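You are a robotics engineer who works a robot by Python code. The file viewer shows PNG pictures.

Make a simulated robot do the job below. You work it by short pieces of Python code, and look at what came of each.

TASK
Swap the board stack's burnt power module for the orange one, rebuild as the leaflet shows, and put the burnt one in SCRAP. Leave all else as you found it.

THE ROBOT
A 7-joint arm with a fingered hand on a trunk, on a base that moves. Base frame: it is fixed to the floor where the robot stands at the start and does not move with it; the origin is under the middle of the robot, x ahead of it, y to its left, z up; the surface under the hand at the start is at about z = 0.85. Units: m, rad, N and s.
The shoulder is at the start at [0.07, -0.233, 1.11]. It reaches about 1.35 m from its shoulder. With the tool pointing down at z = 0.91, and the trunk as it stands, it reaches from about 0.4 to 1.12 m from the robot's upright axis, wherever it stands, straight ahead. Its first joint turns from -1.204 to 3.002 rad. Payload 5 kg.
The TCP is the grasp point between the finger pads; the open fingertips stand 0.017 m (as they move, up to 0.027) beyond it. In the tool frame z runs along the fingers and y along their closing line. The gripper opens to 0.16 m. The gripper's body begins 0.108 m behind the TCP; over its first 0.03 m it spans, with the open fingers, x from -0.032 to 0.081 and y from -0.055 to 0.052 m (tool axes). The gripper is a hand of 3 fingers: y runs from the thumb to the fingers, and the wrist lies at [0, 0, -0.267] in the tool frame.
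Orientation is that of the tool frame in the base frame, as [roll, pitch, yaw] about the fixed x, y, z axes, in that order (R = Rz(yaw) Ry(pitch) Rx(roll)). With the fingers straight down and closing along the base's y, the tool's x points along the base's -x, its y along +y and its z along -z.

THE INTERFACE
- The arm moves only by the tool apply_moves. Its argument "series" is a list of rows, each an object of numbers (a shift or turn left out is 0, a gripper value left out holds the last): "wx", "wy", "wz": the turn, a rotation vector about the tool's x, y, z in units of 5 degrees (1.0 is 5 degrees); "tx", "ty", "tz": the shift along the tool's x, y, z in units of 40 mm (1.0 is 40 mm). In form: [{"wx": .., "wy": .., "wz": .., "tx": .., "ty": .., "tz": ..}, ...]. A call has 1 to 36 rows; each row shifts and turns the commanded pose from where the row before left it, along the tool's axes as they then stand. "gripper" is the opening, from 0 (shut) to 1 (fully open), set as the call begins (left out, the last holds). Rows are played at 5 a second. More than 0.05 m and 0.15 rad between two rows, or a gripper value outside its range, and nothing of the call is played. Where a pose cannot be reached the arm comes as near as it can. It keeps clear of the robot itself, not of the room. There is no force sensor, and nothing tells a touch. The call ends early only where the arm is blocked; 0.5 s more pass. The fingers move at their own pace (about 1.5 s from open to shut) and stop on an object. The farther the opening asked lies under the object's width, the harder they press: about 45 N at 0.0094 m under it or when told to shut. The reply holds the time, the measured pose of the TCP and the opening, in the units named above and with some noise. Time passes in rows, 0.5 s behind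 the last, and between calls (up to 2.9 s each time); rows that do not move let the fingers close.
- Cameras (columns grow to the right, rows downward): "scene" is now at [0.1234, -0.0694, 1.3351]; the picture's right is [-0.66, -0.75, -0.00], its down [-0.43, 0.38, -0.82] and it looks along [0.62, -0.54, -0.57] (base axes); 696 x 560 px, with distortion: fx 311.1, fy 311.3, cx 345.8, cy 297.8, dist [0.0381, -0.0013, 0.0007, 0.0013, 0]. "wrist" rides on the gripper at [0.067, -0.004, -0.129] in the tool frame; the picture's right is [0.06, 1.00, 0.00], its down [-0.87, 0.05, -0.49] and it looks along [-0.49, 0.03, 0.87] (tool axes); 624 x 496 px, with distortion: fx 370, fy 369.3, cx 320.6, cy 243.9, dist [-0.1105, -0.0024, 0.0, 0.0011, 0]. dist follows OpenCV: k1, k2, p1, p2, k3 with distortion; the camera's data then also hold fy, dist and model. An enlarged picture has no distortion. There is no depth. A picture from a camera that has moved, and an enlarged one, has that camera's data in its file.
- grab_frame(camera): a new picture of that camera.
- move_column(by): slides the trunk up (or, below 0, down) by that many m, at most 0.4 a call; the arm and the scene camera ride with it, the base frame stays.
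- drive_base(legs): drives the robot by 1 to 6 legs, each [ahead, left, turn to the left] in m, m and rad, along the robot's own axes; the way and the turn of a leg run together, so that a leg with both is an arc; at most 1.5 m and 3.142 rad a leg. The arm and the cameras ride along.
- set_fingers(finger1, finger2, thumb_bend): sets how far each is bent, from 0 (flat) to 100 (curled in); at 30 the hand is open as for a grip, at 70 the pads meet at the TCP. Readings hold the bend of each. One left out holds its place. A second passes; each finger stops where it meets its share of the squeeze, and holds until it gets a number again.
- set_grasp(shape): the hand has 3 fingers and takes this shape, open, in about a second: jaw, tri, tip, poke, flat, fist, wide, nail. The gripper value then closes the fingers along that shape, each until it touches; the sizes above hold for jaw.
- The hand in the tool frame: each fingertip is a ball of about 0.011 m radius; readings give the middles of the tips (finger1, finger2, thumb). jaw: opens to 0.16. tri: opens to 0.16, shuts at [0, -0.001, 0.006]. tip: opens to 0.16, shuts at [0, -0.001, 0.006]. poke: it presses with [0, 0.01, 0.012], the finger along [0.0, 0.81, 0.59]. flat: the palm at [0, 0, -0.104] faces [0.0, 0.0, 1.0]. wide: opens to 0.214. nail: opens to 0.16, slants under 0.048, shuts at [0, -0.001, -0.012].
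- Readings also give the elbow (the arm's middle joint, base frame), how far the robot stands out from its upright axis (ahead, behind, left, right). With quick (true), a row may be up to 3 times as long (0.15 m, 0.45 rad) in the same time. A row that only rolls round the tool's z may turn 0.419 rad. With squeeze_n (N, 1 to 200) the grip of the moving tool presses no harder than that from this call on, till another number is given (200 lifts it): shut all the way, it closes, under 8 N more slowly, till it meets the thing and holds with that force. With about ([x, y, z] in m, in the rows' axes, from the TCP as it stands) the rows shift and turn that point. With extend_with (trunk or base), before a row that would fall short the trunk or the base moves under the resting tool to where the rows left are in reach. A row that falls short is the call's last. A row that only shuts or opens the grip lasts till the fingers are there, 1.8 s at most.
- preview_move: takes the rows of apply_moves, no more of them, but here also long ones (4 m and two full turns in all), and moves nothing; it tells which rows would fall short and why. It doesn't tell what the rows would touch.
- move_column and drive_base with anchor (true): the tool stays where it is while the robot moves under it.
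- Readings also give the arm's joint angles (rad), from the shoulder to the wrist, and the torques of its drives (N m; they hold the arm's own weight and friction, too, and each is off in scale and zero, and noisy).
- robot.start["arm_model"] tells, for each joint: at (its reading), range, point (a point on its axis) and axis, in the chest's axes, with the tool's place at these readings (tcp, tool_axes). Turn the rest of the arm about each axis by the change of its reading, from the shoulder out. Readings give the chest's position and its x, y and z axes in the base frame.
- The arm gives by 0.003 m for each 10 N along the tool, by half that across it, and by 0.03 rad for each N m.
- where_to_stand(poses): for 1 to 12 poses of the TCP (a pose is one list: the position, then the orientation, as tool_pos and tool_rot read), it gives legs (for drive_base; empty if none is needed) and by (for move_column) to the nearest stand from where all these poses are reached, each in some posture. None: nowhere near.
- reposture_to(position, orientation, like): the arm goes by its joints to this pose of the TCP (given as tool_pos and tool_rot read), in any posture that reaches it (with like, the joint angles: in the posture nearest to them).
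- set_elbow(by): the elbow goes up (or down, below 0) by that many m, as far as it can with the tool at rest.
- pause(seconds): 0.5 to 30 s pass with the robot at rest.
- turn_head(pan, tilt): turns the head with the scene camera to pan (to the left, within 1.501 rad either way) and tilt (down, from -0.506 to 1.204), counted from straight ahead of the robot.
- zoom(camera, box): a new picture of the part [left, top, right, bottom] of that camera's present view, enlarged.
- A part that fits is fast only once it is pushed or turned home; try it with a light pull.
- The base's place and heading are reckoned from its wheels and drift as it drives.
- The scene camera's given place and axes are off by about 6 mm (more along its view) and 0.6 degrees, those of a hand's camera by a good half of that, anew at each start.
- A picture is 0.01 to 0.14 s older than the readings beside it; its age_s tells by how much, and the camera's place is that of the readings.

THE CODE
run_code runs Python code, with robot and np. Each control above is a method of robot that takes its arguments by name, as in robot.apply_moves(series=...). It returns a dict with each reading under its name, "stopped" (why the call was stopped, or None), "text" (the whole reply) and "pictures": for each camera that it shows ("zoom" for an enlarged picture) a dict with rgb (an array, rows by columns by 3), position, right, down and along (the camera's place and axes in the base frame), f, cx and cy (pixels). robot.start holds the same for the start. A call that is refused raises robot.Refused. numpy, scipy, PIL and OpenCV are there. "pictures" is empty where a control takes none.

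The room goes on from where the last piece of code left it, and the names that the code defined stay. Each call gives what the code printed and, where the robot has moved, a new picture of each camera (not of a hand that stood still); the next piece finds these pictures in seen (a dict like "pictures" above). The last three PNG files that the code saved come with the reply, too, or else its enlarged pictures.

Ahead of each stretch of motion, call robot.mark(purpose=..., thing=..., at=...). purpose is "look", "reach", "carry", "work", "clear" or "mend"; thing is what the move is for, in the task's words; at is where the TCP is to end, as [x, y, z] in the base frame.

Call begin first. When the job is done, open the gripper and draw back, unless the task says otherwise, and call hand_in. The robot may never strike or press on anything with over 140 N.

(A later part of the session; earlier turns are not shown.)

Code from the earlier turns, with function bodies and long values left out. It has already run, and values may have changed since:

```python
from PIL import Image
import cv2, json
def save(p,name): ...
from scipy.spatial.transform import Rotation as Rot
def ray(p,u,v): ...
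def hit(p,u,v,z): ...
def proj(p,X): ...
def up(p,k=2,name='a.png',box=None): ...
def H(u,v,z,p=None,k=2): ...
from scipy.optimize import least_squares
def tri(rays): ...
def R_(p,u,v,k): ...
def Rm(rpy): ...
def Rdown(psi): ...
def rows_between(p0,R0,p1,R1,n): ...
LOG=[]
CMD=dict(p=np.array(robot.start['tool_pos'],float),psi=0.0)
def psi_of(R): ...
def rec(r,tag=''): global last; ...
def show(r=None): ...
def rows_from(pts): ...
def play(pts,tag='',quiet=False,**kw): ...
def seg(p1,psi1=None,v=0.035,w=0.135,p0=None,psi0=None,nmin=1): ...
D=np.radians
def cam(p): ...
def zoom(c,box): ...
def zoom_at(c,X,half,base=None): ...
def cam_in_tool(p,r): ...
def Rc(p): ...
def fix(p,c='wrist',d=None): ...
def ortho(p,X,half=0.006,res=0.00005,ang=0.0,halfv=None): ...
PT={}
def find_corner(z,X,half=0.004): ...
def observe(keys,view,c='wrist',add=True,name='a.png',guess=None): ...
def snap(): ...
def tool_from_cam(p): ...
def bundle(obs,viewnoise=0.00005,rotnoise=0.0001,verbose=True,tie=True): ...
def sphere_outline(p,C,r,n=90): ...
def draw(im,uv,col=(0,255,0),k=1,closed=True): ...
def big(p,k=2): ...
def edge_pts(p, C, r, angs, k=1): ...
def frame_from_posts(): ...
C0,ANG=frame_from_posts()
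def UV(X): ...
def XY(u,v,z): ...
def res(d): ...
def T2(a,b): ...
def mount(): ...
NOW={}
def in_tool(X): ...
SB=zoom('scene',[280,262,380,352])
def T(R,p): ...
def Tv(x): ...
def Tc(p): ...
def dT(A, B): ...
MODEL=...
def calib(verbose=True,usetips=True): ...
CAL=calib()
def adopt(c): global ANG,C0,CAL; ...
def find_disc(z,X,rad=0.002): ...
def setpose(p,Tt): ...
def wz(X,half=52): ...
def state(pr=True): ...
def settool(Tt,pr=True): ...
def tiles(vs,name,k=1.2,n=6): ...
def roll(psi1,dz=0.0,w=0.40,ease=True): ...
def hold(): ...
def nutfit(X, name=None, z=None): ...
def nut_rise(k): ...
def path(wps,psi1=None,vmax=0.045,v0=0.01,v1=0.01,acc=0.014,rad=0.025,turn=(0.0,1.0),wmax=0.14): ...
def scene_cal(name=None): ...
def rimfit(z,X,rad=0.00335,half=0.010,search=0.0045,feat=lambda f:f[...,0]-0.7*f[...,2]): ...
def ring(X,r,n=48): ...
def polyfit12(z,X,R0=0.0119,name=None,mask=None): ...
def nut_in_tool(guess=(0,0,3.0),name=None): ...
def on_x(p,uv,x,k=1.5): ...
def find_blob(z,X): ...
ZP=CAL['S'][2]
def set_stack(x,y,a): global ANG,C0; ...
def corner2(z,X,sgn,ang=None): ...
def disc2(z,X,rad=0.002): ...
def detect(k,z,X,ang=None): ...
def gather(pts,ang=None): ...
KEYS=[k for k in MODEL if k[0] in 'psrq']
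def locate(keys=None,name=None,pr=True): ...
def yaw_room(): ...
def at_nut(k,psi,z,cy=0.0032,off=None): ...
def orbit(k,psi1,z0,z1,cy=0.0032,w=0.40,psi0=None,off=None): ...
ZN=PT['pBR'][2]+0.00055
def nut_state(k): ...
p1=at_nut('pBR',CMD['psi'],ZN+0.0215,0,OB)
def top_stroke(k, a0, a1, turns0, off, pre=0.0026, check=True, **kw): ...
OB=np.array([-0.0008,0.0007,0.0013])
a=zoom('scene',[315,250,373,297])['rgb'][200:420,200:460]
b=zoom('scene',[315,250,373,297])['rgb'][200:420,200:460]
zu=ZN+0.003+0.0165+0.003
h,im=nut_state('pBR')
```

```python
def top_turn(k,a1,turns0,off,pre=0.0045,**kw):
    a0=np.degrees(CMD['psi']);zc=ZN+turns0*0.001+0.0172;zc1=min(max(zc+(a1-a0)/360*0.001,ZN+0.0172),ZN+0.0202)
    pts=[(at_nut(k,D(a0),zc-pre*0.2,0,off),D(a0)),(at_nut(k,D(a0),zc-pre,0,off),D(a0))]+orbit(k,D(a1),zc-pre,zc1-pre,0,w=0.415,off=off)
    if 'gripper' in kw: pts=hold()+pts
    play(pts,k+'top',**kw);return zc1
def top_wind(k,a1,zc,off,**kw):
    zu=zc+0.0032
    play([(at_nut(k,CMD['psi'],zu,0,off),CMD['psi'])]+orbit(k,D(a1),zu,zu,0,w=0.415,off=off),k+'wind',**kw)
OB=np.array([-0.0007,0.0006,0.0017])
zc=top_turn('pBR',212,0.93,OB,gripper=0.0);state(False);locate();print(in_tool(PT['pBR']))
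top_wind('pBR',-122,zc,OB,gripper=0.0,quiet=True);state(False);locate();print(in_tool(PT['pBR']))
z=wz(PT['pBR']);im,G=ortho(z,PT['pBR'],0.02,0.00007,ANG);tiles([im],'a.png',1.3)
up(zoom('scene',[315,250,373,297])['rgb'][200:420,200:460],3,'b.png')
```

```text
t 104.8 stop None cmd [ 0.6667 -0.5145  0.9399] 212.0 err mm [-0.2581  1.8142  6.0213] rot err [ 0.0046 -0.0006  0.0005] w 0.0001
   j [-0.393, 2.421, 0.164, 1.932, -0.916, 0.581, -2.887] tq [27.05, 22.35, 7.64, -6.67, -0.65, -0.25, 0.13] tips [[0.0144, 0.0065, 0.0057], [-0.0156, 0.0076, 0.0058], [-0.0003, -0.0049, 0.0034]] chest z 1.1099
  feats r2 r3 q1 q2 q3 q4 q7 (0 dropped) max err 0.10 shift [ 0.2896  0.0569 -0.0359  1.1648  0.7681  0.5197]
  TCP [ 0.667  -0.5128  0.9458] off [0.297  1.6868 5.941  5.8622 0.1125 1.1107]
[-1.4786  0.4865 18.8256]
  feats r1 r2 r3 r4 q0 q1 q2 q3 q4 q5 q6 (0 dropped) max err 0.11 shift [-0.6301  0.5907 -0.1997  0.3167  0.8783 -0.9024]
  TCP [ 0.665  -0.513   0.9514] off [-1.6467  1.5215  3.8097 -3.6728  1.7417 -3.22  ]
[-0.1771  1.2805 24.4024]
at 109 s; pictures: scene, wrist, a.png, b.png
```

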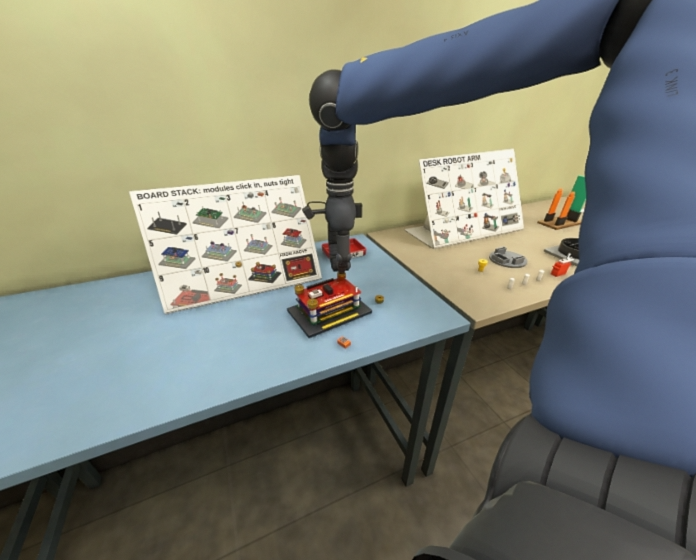

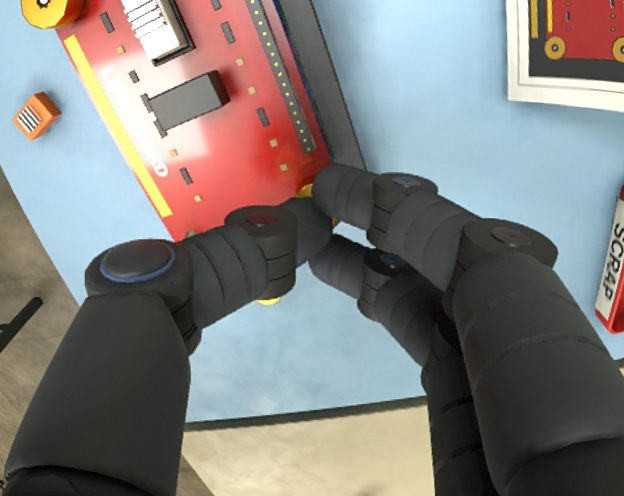

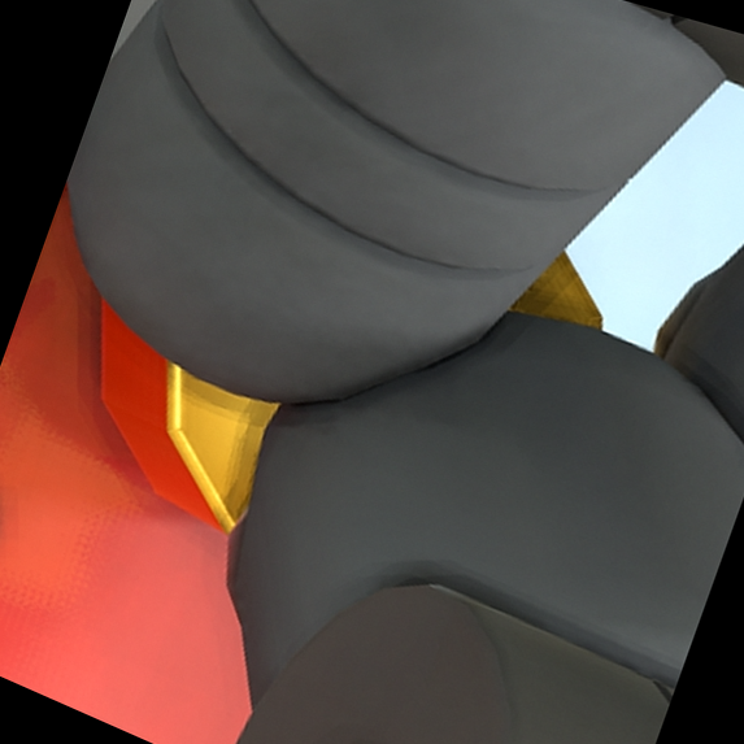

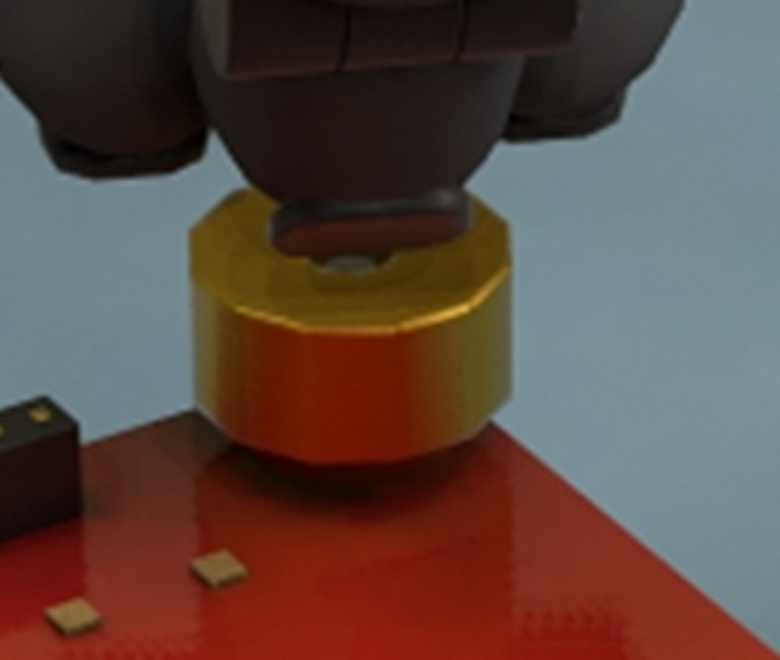

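```python
ZH=ZP+0.05004+0.008
OB=np.array([-0.0009,0.0008,0.0019])
play([(at_nut('pBR',CMD['psi'],0.947,0.0031,OB),CMD['psi'])]*2,'rimopen',gripper=0.0095/0.16,squeeze_n=25);state(False);locate();print(in_tool(PT['pBR']));h0,im0=nut_state('pBR')
def rim_turn(k,a1,z0,z1,off,cy=0.0031,w=0.35,**kw):
    a0=CMD['psi']
    pts=[(at_nut(k,a0,z0+0.002,cy,off),a0),(at_nut(k,a0,z0,cy,off),a0)]+orbit(k,D(a1),z0,z1,cy,w=w,off=off)
    play(pts,k+'rim',**kw)
rim_turn('pBR',45,0.9388,0.9390,OB);state(False);locate();print(in_tool(PT['pBR']));h1,im1=nut_state('pBR')
tiles([im0,im1],'a.png',1.3);up(zoom('scene',[315,250,373,297]),1.5,'b.png')
```

```text
t 109.8 stop None cmd [ 0.6642 -0.5131  0.9451] -122.0 err mm [-2.5291  1.5715  3.5   ] rot err [-0.0022  0.0021 -0.0003] w 0.0078
   j [-0.496, 2.217, 0.475, 1.916, -1.258, 0.473, 2.861] tq [31.42, 25.77, 13.97, -4.76, 0.05, -0.09, 0.27] tips [[0.0153, 0.015, 0.0073], [-0.0148, 0.0145, 0.0075], [0.0, -0.0162, 0.0062]] chest z 1.1093
  feats pBR r1 r2 r3 r4 q0 q1 q2 q3 q4 q5 q6 (0 dropped) max err 0.12 shift [ 0.0098 -0.3231 -0.5319  0.4744  0.1416  0.056 ]
  TCP [ 0.6625 -0.5119  0.9486] off [-1.6907  1.2076  3.4884 -1.9229  0.5515  0.2635]
[ 0.1138  3.9746 21.6028]
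  nut top over post tip mm 1.87 -> turns 1.32 sideways -0.01 bore r 3.43 tip seen True
t 112.7 stop None cmd [ 0.6691 -0.5169  0.9371] 45.0 err mm [-2.5501  1.7063  4.1   ] rot err [0.0025 0.0025 0.0062] w 0.009
   j [-0.422, 2.356, 0.244, 1.922, -1.019, 0.548, -0.01] tq [28.93, 24.95, 9.42, -6.52, -0.49, -0.3, 0.11] tips [[0.0148, 0.0126, 0.0071], [-0.0152, 0.0124, 0.0065], [0.0004, -0.0144, 0.0038]] chest z 1.1087
  feats pFR pBR s1 r1 r4 q0 q4 (0 dropped) max err 0.14 shift [ 1.1993 -1.1999 -0.6074 -0.3765 -0.3917 -1.6859]
  TCP [ 0.668  -0.5168  0.9408] off [-1.0388  0.142   3.6611  2.4366  2.5723  3.7867]
[-0.5778  3.4162 13.7856]
  nut top over post tip mm 1.92 -> turns 1.37 sideways -0.00 bore r 3.41 tip seen True
at 113 s; pictures: scene, wrist, a.png, b.png
```

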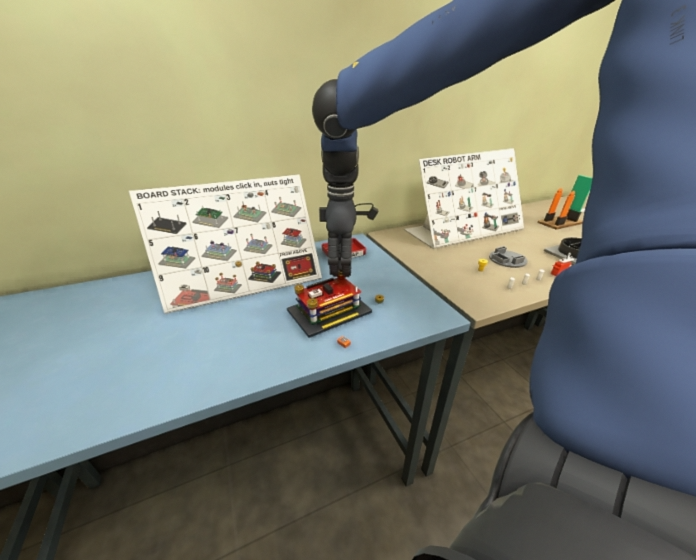

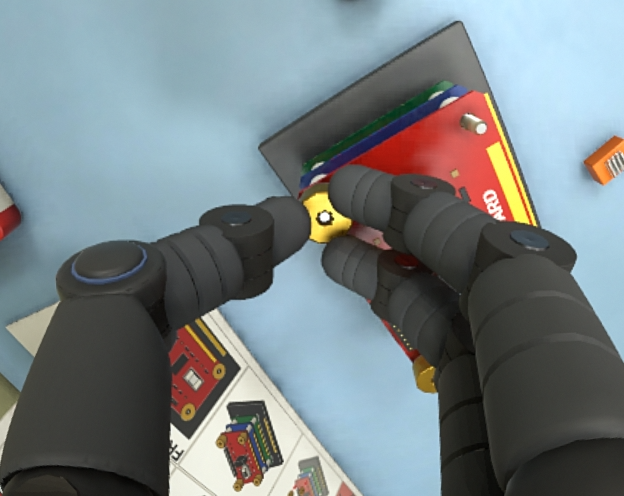

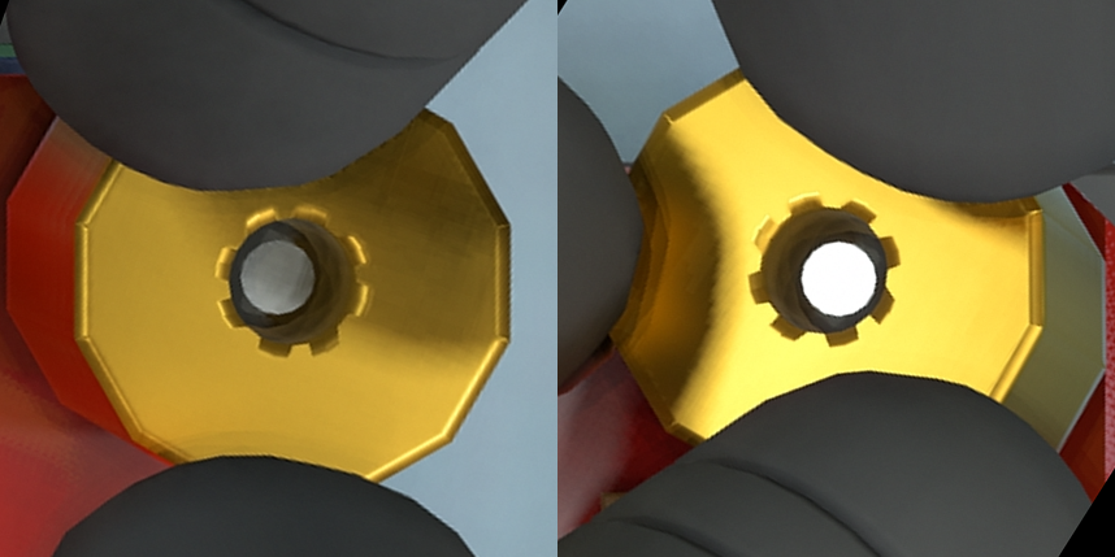

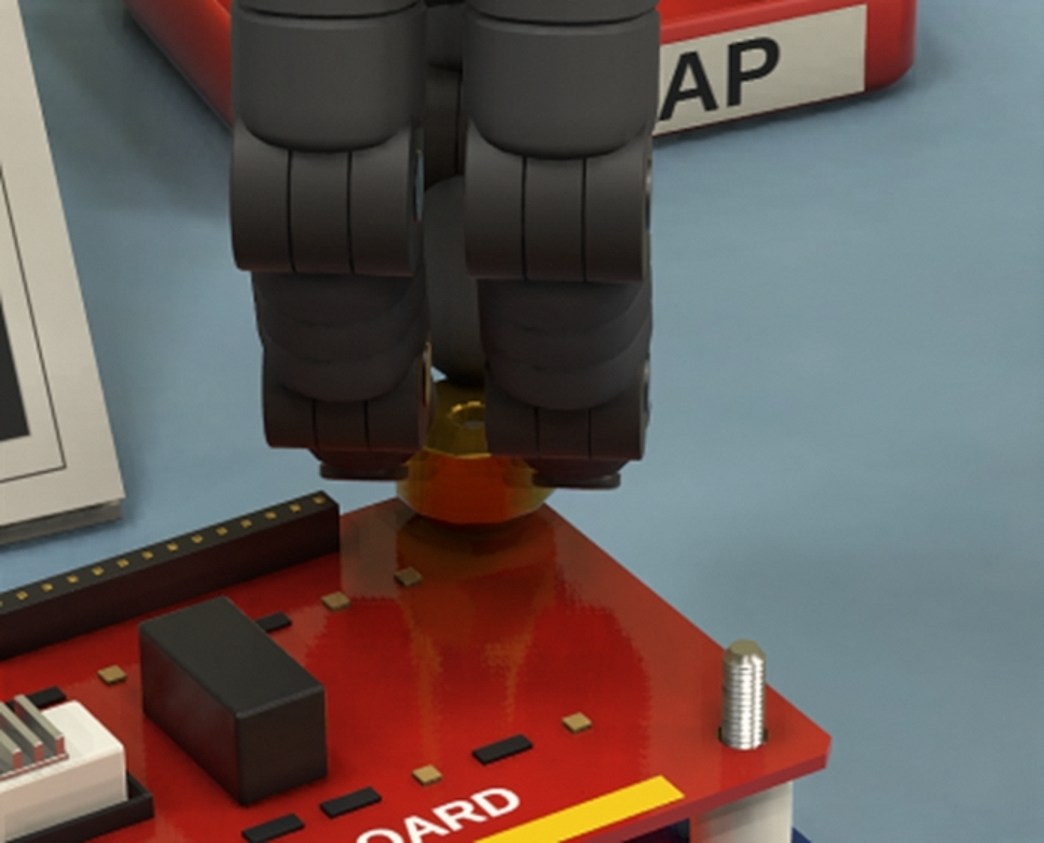

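```python
a0=CMD['psi']
pts=[(at_nut('pBR',a0,0.9362,0.0031,OB),a0)]+orbit('pBR',D(128),0.9362,0.9362,0.0031,w=0.3,off=OB)
play(pts,'rim2');state(False);locate();print(in_tool(PT['pBR']));h1,im1=nut_state('pBR')
play(orbit('pBR',D(210),0.9362,0.9364,0.0031,w=0.3,off=OB),'rim3');state(False);locate();print(in_tool(PT['pBR']));h2,im2=nut_state('pBR')
tiles([im1,im2],'a.png',1.3);up(zoom('scene',[315,250,373,297]),1.5,'b.png')
```

```text
t 114.5 stop None cmd [ 0.6693 -0.5128  0.9343] 128.0 err mm [-2.1009  1.8057  6.3   ] rot err [-0.0044  0.0024  0.0066] w 0.0096
   j [-0.435, 2.351, 0.269, 1.923, -1.037, 0.538, -1.454] tq [27.12, 22.58, 9.97, -6.14, 0.49, -0.93, 0.16] tips [[0.0154, 0.0142, 0.0056], [-0.0155, 0.0127, 0.0044], [-0.0005, -0.0173, 0.0048]] chest z 1.1097
  feats pFL pBR r2 r3 q0 q1 q2 q3 q4 q7 (0 dropped) max err 0.27 shift [ 0.6241  0.3047  0.1921  1.4293  0.3756 -0.2924]
  TCP [ 0.6689 -0.5116  0.9404] off [-0.4285  1.1575  6.0791 -3.0675  2.3571  5.9283]
[-0.0433  3.6413 13.4053]
  nut top over post tip mm 2.16 -> turns 1.61 sideways -0.00 bore r 3.44 tip seen True
t 116.0 stop None cmd [ 0.6653 -0.512   0.9345] 210.0 err mm [-1.7081  0.0296  6.5   ] rot err [-0.0063 -0.0002  0.0004] w 0.0094
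   j [-0.396, 2.424, 0.162, 1.944, -0.915, 0.565, -2.841] tq [27.47, 22.76, 9.36, -6.72, 0.5, -0.27, 0.15] tips [[0.0154, 0.0142, 0.0056], [-0.015, 0.0112, 0.0049], [-0.0005, -0.0173, 0.0048]] chest z 1.1082
  feats pFR pBR r2 r3 q2 q4 q6 q7 (1 dropped) max err 0.10 shift [ 0.0841  0.2715  0.0601 -0.119   1.0556 -0.7967]
  TCP [ 0.6642 -0.5115  0.9405] off [-1.149   0.4873  6.0305 -6.4463  0.7445 -0.6877]
[ 0.4264  2.8829 13.5566]
  nut top over post tip mm 2.39 -> turns 1.84 sideways -0.00 bore r 3.44 tip seen True
at 116 s; pictures: scene, wrist, a.png, b.png
```

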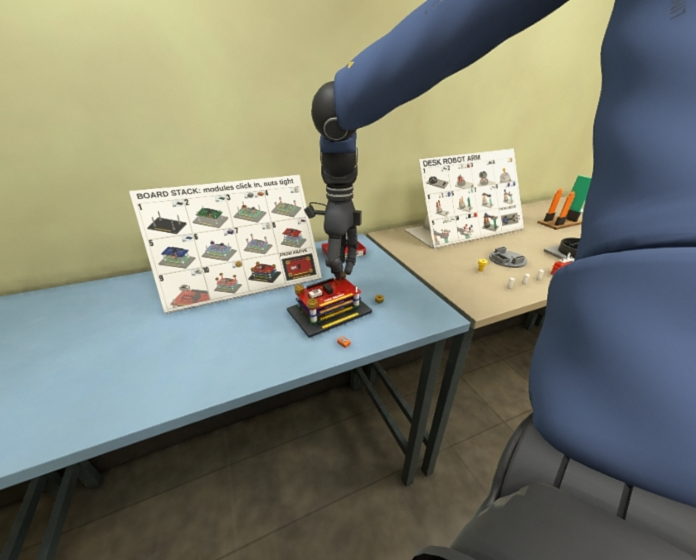

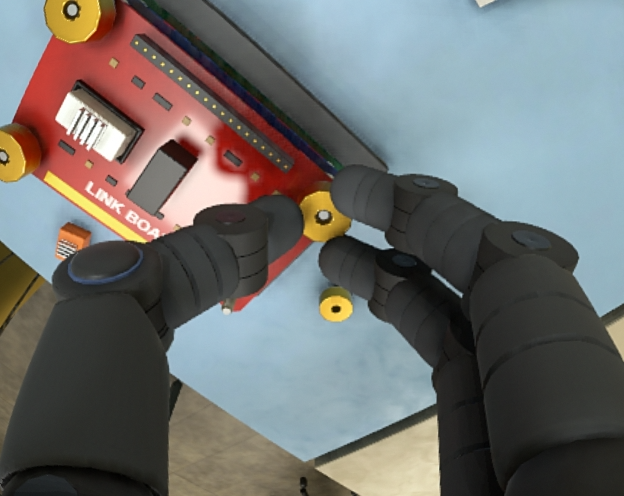

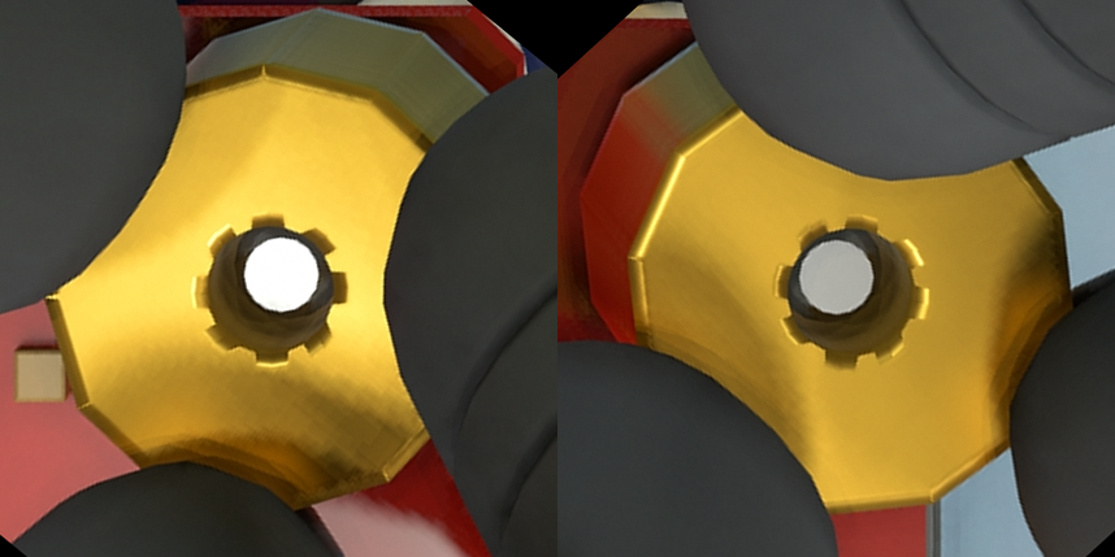

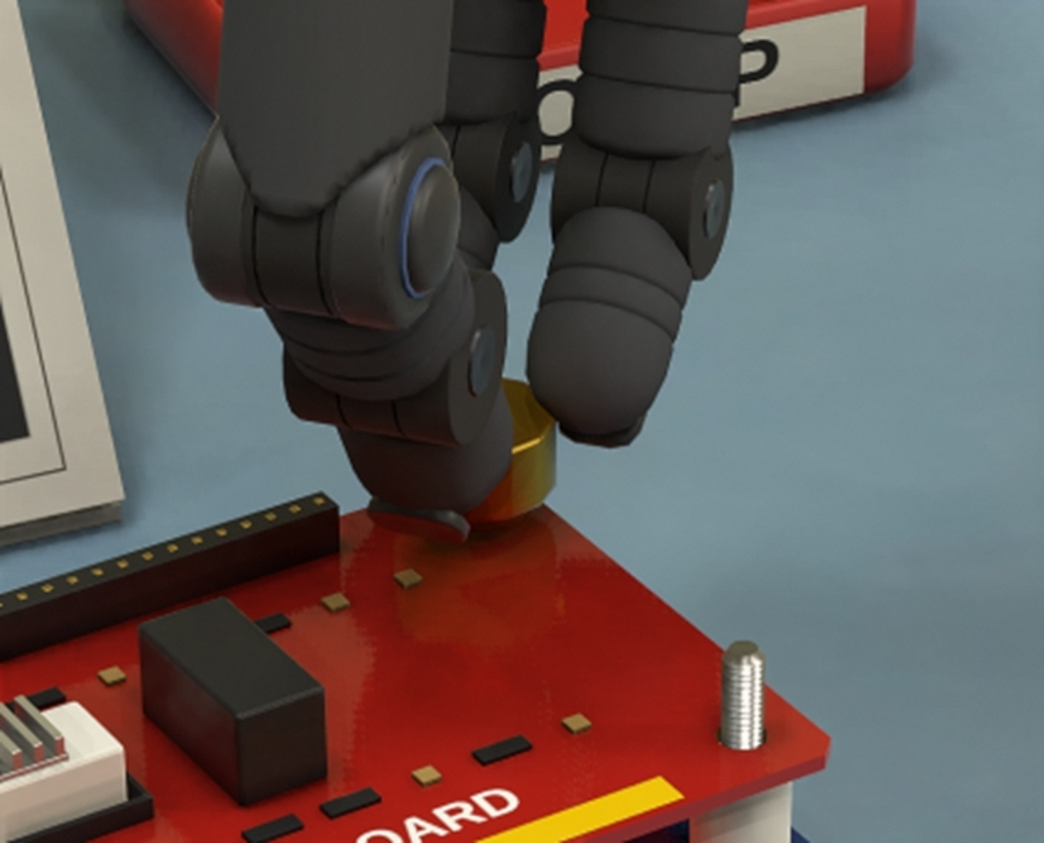

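```python
def rim_wind(k,a1,turns,off,cy=0.0031,**kw):
    zu=ZN+turns*0.001+0.0185
    pts=[(at_nut(k,CMD['psi'],zu-0.004,cy,off),CMD['psi']),(at_nut(k,CMD['psi'],zu,cy,off),CMD['psi'])]+orbit(k,D(a1),zu,zu,cy,w=0.415,off=off)
    play(pts,k+'wind',quiet=True,**kw)
def rim_turn(k,a1,turns,off,cy=0.0031,w=0.36,deep=0.0068,**kw):
    a0=CMD['psi'];z0=ZN+turns*0.001+deep;z1=min(max(z0+(D(a1)-a0)/2/np.pi*0.001,ZN+deep),ZN+0.003+deep)
    pts=[(at_nut(k,a0,z0+0.004,cy,off),a0),(at_nut(k,a0,z0,cy,off),a0)]+orbit(k,D(a1),z0,z1,cy,w=w,off=off)
    play(pts,k+'rim',**kw);state(False);locate();print('  post in tool',in_tool(PT[k]));return nut_state(k)
rim_wind('pBR',-122,1.75,OB);h1,im1=rim_turn('pBR',210,1.75,OB)
rim_wind('pBR',30,2.65,OB);h2,im2=rim_turn('pBR',200,2.65,OB)
tiles([im1,im2],'a.png',1.3)
```

```text
t 124.6 stop None cmd [ 0.6653 -0.512   0.9351] 210.0 err mm [-2.1081  1.4296  2.4902] rot err [-0.001   0.0006  0.0024] w 0.0096
   j [-0.391, 2.447, 0.131, 1.95, -0.867, 0.576, -2.827] tq [32.25, 24.97, 10.52, -8.28, 0.06, -0.21, -0.01] tips [[0.0147, 0.0146, 0.0063], [-0.0145, 0.016, 0.0068], [-0.0001, -0.0162, 0.0047]] chest z 1.1093
  feats r2 r3 q2 q4 q7 (4 dropped) max err 0.10 shift [ 0.9173 -0.7038 -0.3358  0.6386  1.122  -0.1276]
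  TCP [ 0.6651 -0.5119  0.9378] off [-0.2443  0.1246  2.6607  0.8755  0.8372  1.6771]
  post in tool [-0.2308  2.1996 10.7805]
  nut top over post tip mm 2.57 -> turns 2.02 sideways -1.23 bore r 3.46 tip seen True
t 131.0 stop None cmd [ 0.6658 -0.5118  0.9354] 200.0 err mm [-1.3978  1.9012  3.8624] rot err [0.0006 0.0002 0.0049] w 0.0103
   j [-0.401, 2.409, 0.182, 1.941, -0.934, 0.564, -2.677] tq [29.69, 23.62, 10.97, -5.51, 0.4, 0.34, 0.08] tips [[0.0147, 0.0146, 0.0063], [-0.0147, 0.0166, 0.0056], [-0.0002, -0.0182, 0.0056]] chest z 1.109
  feats pBR r2 r3 (8 dropped) max err 0.04 shift [-0.3701 -0.2535 -1.1344 -0.4427 -0.2152 -1.951 ]
  TCP [ 0.6647 -0.5106  0.9386] off [-1.0903  1.1691  3.148   0.2714  0.1556  3.4249]
  post in tool [ 0.0412  3.5157 11.5969]
  nut top over post tip mm 3.44 -> turns 2.89 sideways 0.10 bore r 3.61 tip seen True
at 131 s; pictures: scene, wrist, a.png
```

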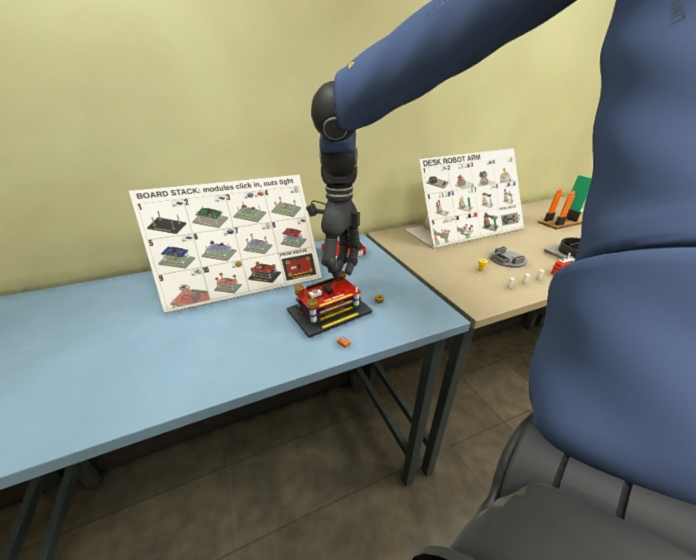

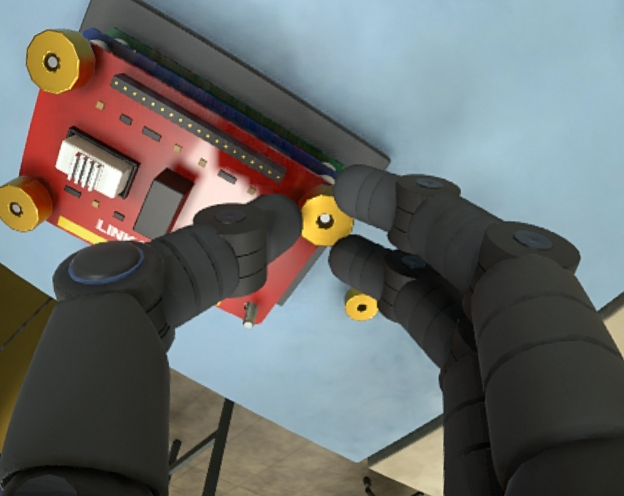

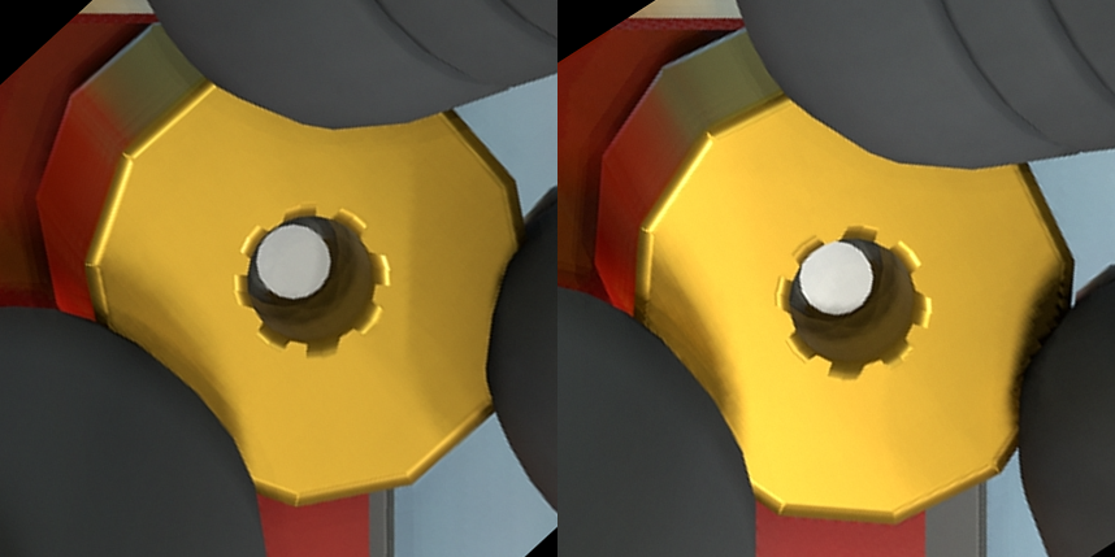

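```python
def restack(keys=None,name=None,iters=2,use_scene=False):
    # the hand's pose from the readings is trusted; fit the stack's place and heading
    keys=keys or KEYS
    settool(NOW['T0'],False)
    for it in range(iters):
        obs,vs=gather({k:PT[k] for k in keys});T0=NOW['T0']
        def mk(x): return T(Rot.from_rotvec([x[4],x[5],0]).as_matrix()@T0[:3,:3],T0[:3,3]+[0,0,x[3]])
        def res(x,obs):
            I=np.linalg.inv(mk(x)@CAL['X']);out=[];c,s=np.cos(ANG+x[2]),np.sin(ANG+x[2])
            for o in obs:
                u,v,z=np.array(MODEL[o['k']])/1000;q=I@np.array([C0[0]+x[0]+u*c-v*s,C0[1]+x[1]+u*s+v*c,ZP+z,1]);out+=list((q[:2]/q[2]-o['xy'])*q[2]/0.00008)
            return np.array(out+list(x/[0.02,0.02,0.1,0.0006,0.0012,0.0012]))
        good=list(obs)
        while True:
            s=least_squares(res,np.zeros(6),args=(good,),x_scale=0.001,loss='soft_l1',f_scale=1.5)
            e=np.linalg.norm(s.fun[:-6].reshape(-1,2),axis=1)*0.08
            if len(e)==0 or e.max()<0.3: break
            good.pop(int(e.argmax()))
        print('  restack',' '.join(o['k'] for o in good),'of',len(obs),'move',s.x*1000,'max',round(e.max(),2))
        set_stack(C0[0]+s.x[0],C0[1]+s.x[1],ANG+s.x[2]);settool(mk(s.x),False)
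    print('  stack',C0,np.degrees(ANG))
    if name: tiles(vs,name,1.0,8)
S_START=(C0.copy(),ANG)
restack(name='a.png',iters=3);print(in_tool(PT['pBR']));nut_state('pBR')
SB3=zoom('scene',[280,262,380,352]);up(cv2.addWeighted(SB['rgb'],0.5,SB3['rgb'],0.5,0),1.8,'b.png')
```

```text
restack r2 r3 q2 q6 q7 of 11 move [-1.0153  1.0178  0.558   0.1494  0.3346  0.5231] max 0.12
  restack r2 r3 q2 q6 q7 of 11 move [ 0.0533 -0.0482  0.4754  0.0501  0.3539  0.534 ] max 0.13
  restack r2 r3 q2 q6 q7 of 11 move [-0.0215  0.0015 -0.3534  0.0923  0.2903  0.3935] max 0.1
  stack [ 0.6395 -0.4483  0.927 ] -98.67268904314201
[-0.9348  2.3838 12.8221]
  nut top over post tip mm 2.61 -> turns 2.06 sideways -1.25 bore r 3.47 tip seen True
at 131 s; pictures: a.png, b.png
```

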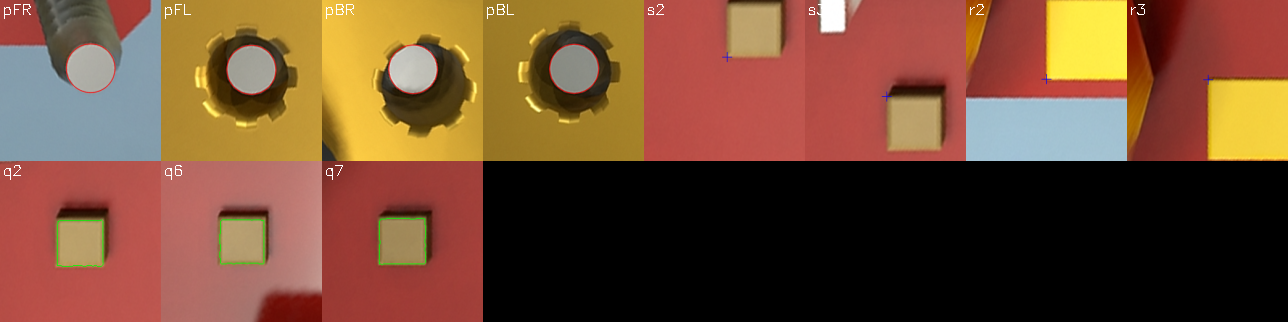

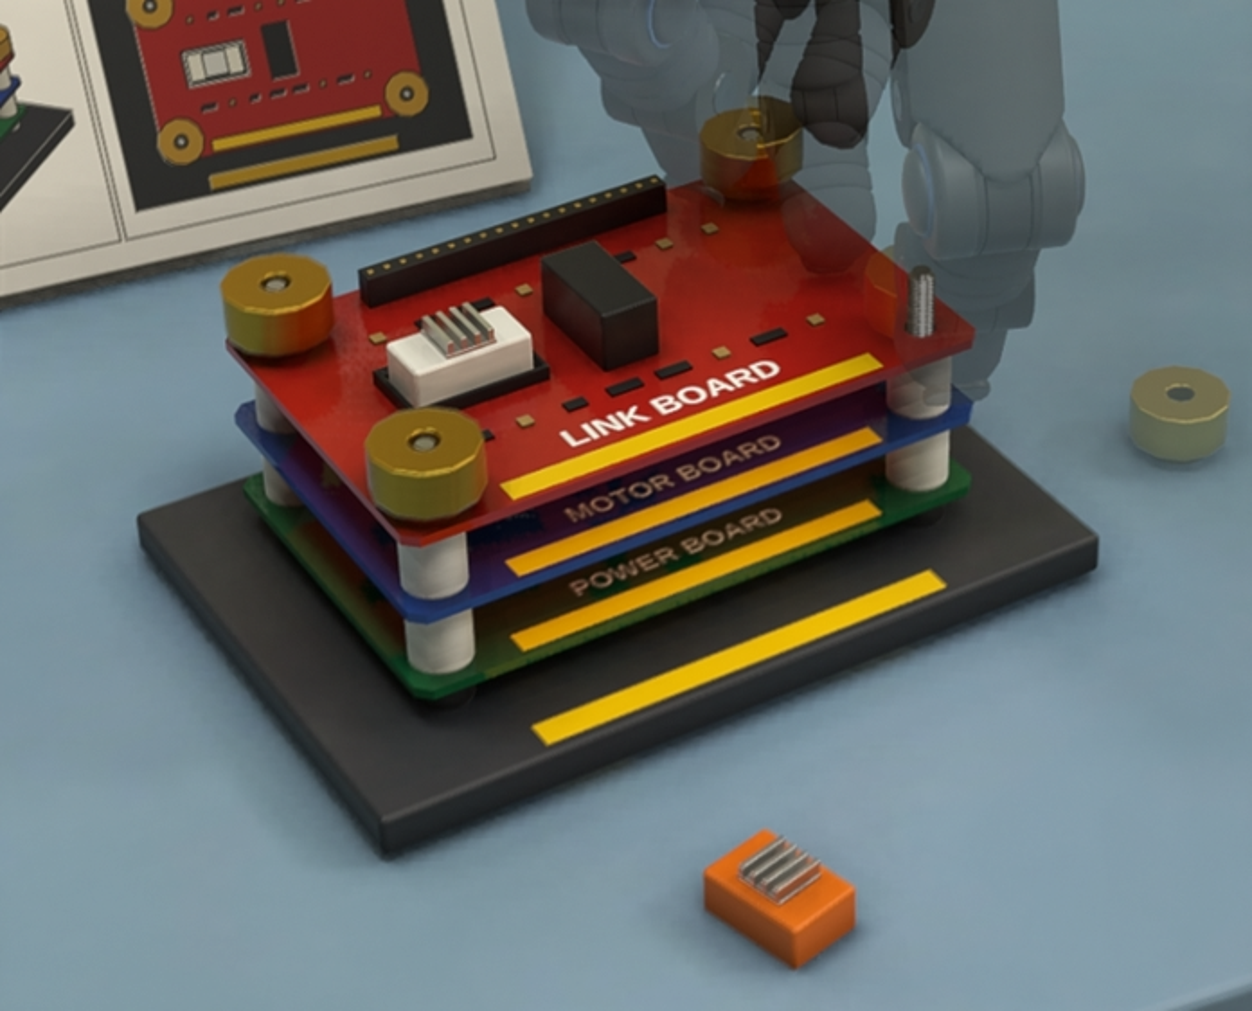

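```python
set_stack(*S_START[0][:2],S_START[1]);settool(NOW['T0'],False)
locate(['pFR','pFL','pBR','pBL'])
obs,vs=gather({k:PT[k] for k in KEYS})
for o in obs: print(o['k'],(UV(PT[o['k']]+o['d'])-UV(PT[o['k']]))[:2])
z=setpose(zoom('wrist',[0,30,380,332]),NOW['T']);im=big(z,2)
for k in KEYS: draw(im,proj(z,ring(PT[k],0.001,12)),k=2)
Image.fromarray(im).save('a.png')
up(zoom('scene',[325,272,383,319]),1.8,'b.png')
```

```text
feats pFR pFL pBR pBL (0 dropped) max err 0.05 shift [ 0.1508  0.0033  0.1489 -0.6869  0.192  -0.7486]
  TCP [ 0.6652 -0.5104  0.9399] off [-0.5694  1.4259  4.4313  0.0281  0.5639  4.6271]
pFR [-0.0273  0.0692]
pFL [-0.0158 -0.0412]
pBR [ 0.0259 -0.0192]
pBL [-0.0025 -0.0049]
s2 [-0.575   0.8937]
s3 [-0.575 -2.075]
r2 [-0.8125 -0.7625]
r3 [-0.825 -0.775]
q2 [-0.8765 -1.0182]
q6 [-0.8262 -0.9301]
q7 [-0.8725 -0.8786]
at 131 s; pictures: a.png, b.png
```

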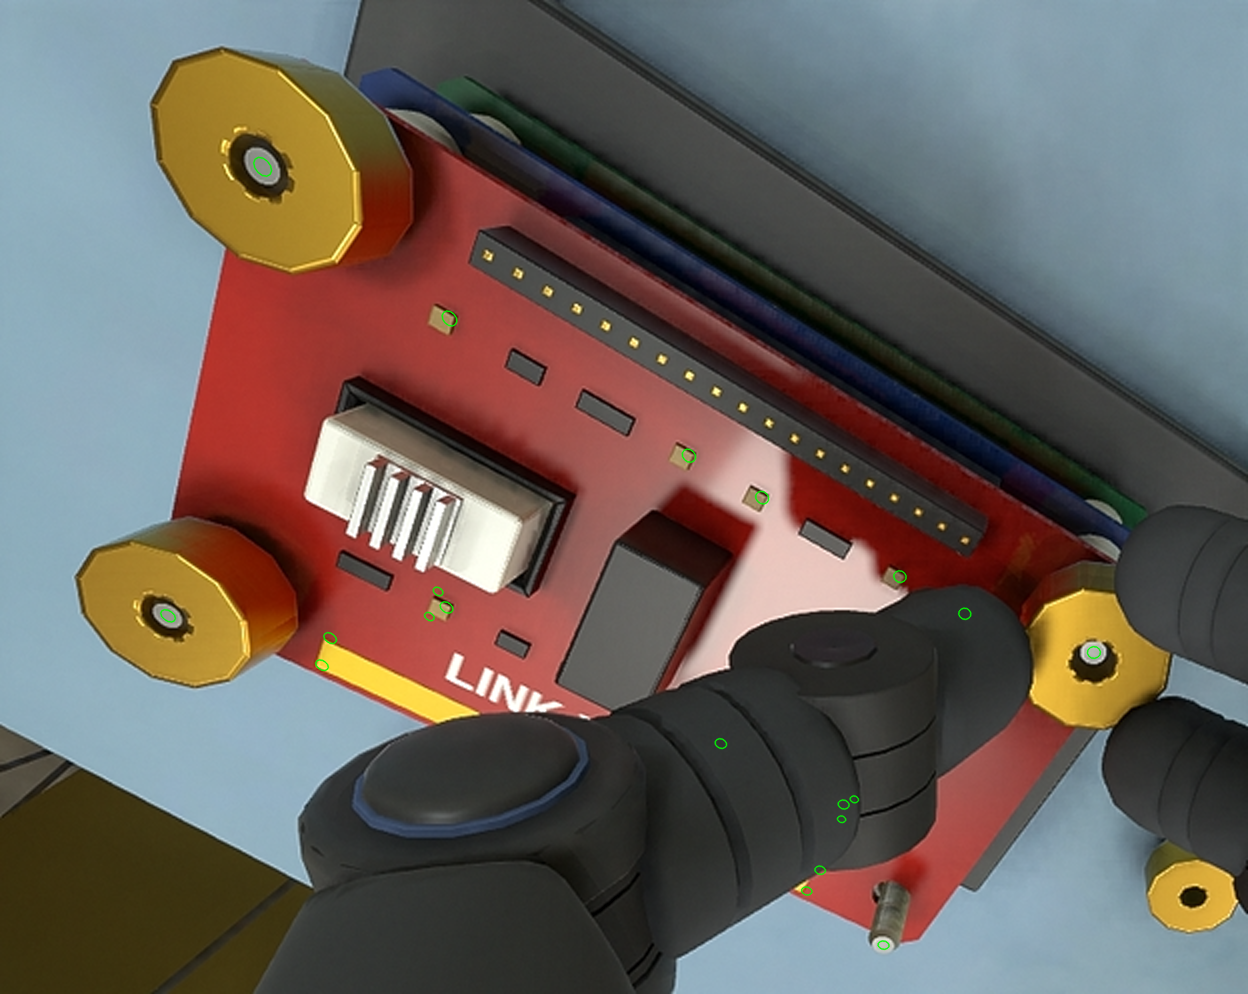

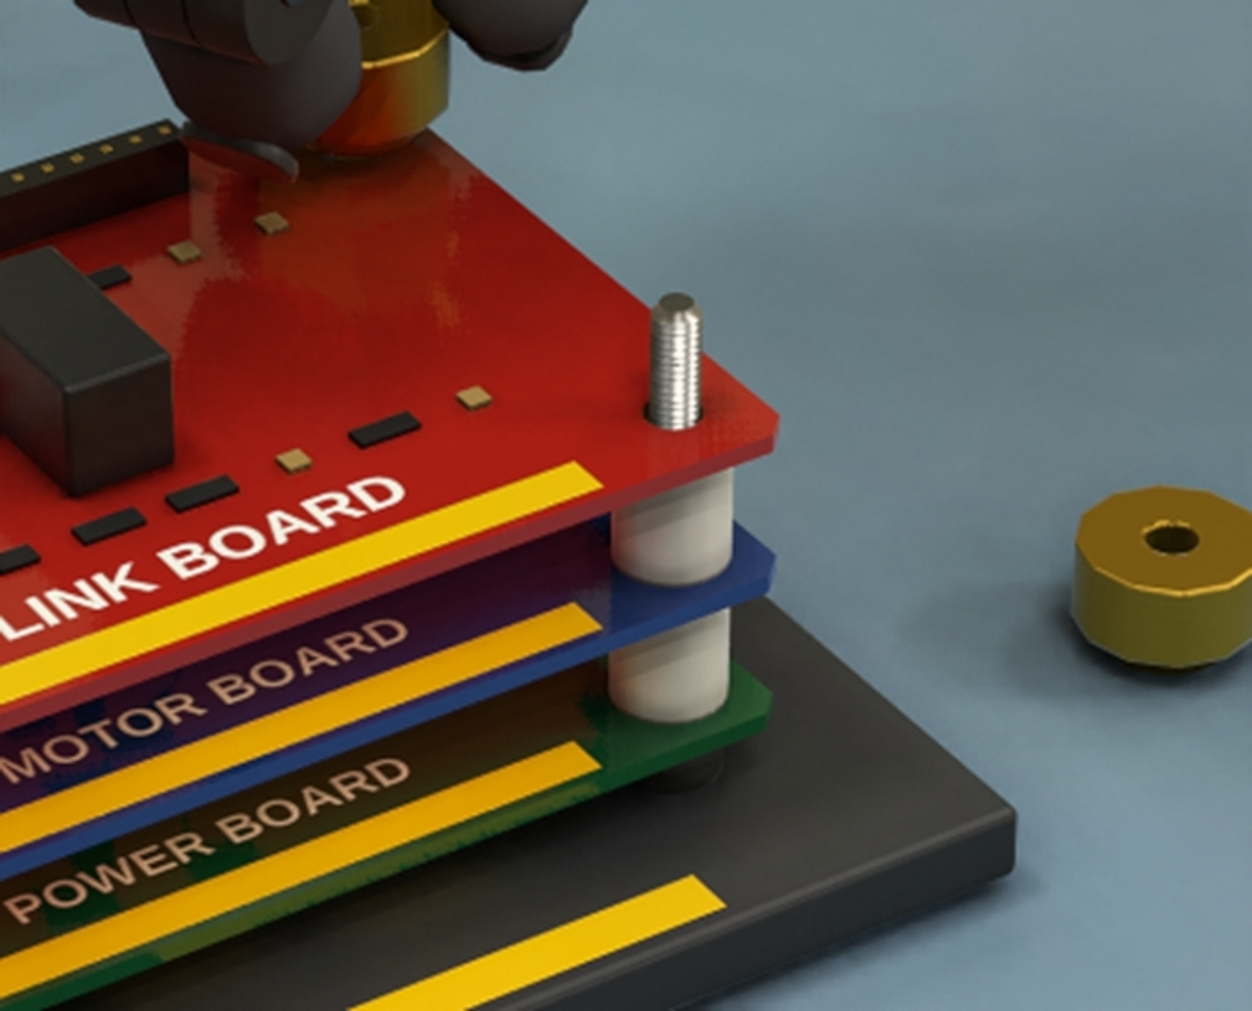

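```python
BOFF={'r':np.array([-0.00085,-0.0009,0.0]),'b':np.zeros(3),'g':np.zeros(3)}
def grp(k): return {'r':'r','q':'r','b':'b','Q':'b','g':'g'}.get(k[0])
def mpt(k,B=None):
    u,v,z=np.array(MODEL[k])/1000;g=grp(k)
    if g: b=(B or BOFF)[g];u,v=u+b[0]-b[2]*v,v+b[1]+b[2]*u
    return XY(u,v,ZP+z)
def set_stack(x,y,a):
    global C0,ANG
    ANG=a;C0=np.array([x,y,ZP+0.06423])
    for k in MODEL: PT[k]=mpt(k)
set_stack(*S_START[0][:2],S_START[1])
BOXES=[(-69,69,-44,44,47,50),(-69,69,-44,44,27,30),(-69,69,-44,44,7,10)]
def hidden(k,X,o):
    a,b=UV(X),UV(o);a[2]-=ZP*1000;b[2]-=ZP*1000
    for u0,u1,v0,v1,z0,z1 in BOXES:
        if z0>a[2]+1:
            for z in (z0,z1):
                q=a+(b-a)*(z-a[2])/(b[2]-a[2])
                if u0-2<q[0]<u1+2 and v0-2<q[1]<v1+2: return True
    return False
def locate(keys=None,name=None,pr=True):
    keys=keys or KEYS;o_=setpose(NOW['w'],NOW['T'])['position']
    obs,vs=gather({k:PT[k] for k in keys if not hidden(k,PT[k],o_)});T0=NOW['T0'];gs=list(BOFF)
    def mk(x): return T(Rot.from_rotvec(x[3:6]).as_matrix()@T0[:3,:3],T0[:3,3]+x[:3])
    def bo(x): return {g:BOFF[g]+x[6+3*i:9+3*i] for i,g in enumerate(gs)}
    def res(x,obs):
        I=np.linalg.inv(mk(x)@CAL['X']);out=[];B=bo(x)
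        for o in obs:
            c=I@np.append(mpt(o['k'],B),1);out+=list((c[:2]/c[2]-o['xy'])*c[2]/0.00008)
        return np.array(out+list(x[:3]/[0.001,0.001,0.0007])+list(x[3:6]/[0.0013,0.0013,0.003])+list(x[6:]/([0.0003,0.0003,0.003]*len(gs))))
    good=list(obs);n=6+3*len(gs)
    while True:
        s=least_squares(res,np.zeros(n),args=(good,),x_scale=0.001,loss='soft_l1',f_scale=1.5)
        e=np.linalg.norm(s.fun[:-n].reshape(-1,2),axis=1)*0.08
        if len(e)==0 or e.max()<0.3: break
        good.pop(int(e.argmax()))
    if any(o['k'][0] in 'ps' for o in good): BOFF.update(bo(s.x));set_stack(C0[0],C0[1],ANG)
    if pr: print('  feats',' '.join(o['k'] for o in good),'(%d dropped) max %.2f'%(len(obs)-len(good),e.max() if len(e) else 0),'shift',s.x[:6]*1000,{g:np.round(b*1000,1).tolist() for g,b in BOFF.items() if np.abs(b).max()>1e-4})
    settool(mk(s.x),pr);LOG[-1]['loc']=(NOW['T'].copy(),len(good))
    if name: tiles(vs,name,1.0,8)
    return len(good)
CY=0.0026
robot.mark(purpose='reach',thing='back right nut',at=[*PT['pBR'][:2],0.9324])
o2=np.array([-0.0006,0.0011,0.0022])
play(hold()+seg(at_nut('pBR',D(200),0.9324,CY,o2),v=0.003)+[(at_nut('pBR',D(200),0.9324,CY,o2),D(200))],'deep',gripper=0.18);state(False);locate();print(in_tool(PT['pBR']))
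nut_state('pBR');Q,im=nut_in_tool((0,2.6,2));tiles([im],'a.png',1)
up(zoom('scene',[315,250,373,297]),1.5,'b.png')
```

```text
t 132.5 stop None cmd [ 0.6657 -0.5126  0.9302] 200.0 err mm [-2.0688  2.271   1.9   ] rot err [ 0.0006  0.0002 -0.0001] w 0.0296
   j [-0.41, 2.405, 0.182, 1.944, -0.929, 0.553, -2.669] tq [32.23, 25.27, 11.1, -6.94, 0.2, -0.11, 0.12] tips [[0.0154, 0.0249, 0.0062], [-0.0153, 0.0246, 0.006], [0.0, -0.0277, 0.0046]] chest z 1.1089
  feats pFR pBR pBL r1 r2 r3 r4 q2 q6 q7 (0 dropped) max 0.11 shift [ 0.4644  0.3596 -0.1506  0.1193  0.9823 -0.0698] {'r': [-0.8, -0.9, 0.7]}
  TCP [ 0.6648 -0.5104  0.9323] off [-0.8773  2.1846  2.127   0.661   2.2174 -0.5444]
[-0.0984  3.7214  5.3345]
  nut top over post tip mm 3.23 -> turns 2.68 sideways 0.00 bore r 3.48 tip seen True
  nut top in tool [-0.9438  3.9791  3.3998] bore [-0.7958  3.8089  3.3997] R 11.73 ang 10.7 inl 0.7 world [ 0.6653 -0.5142  0.9289]
at 133 s; pictures: scene, wrist, a.png, b.png
```

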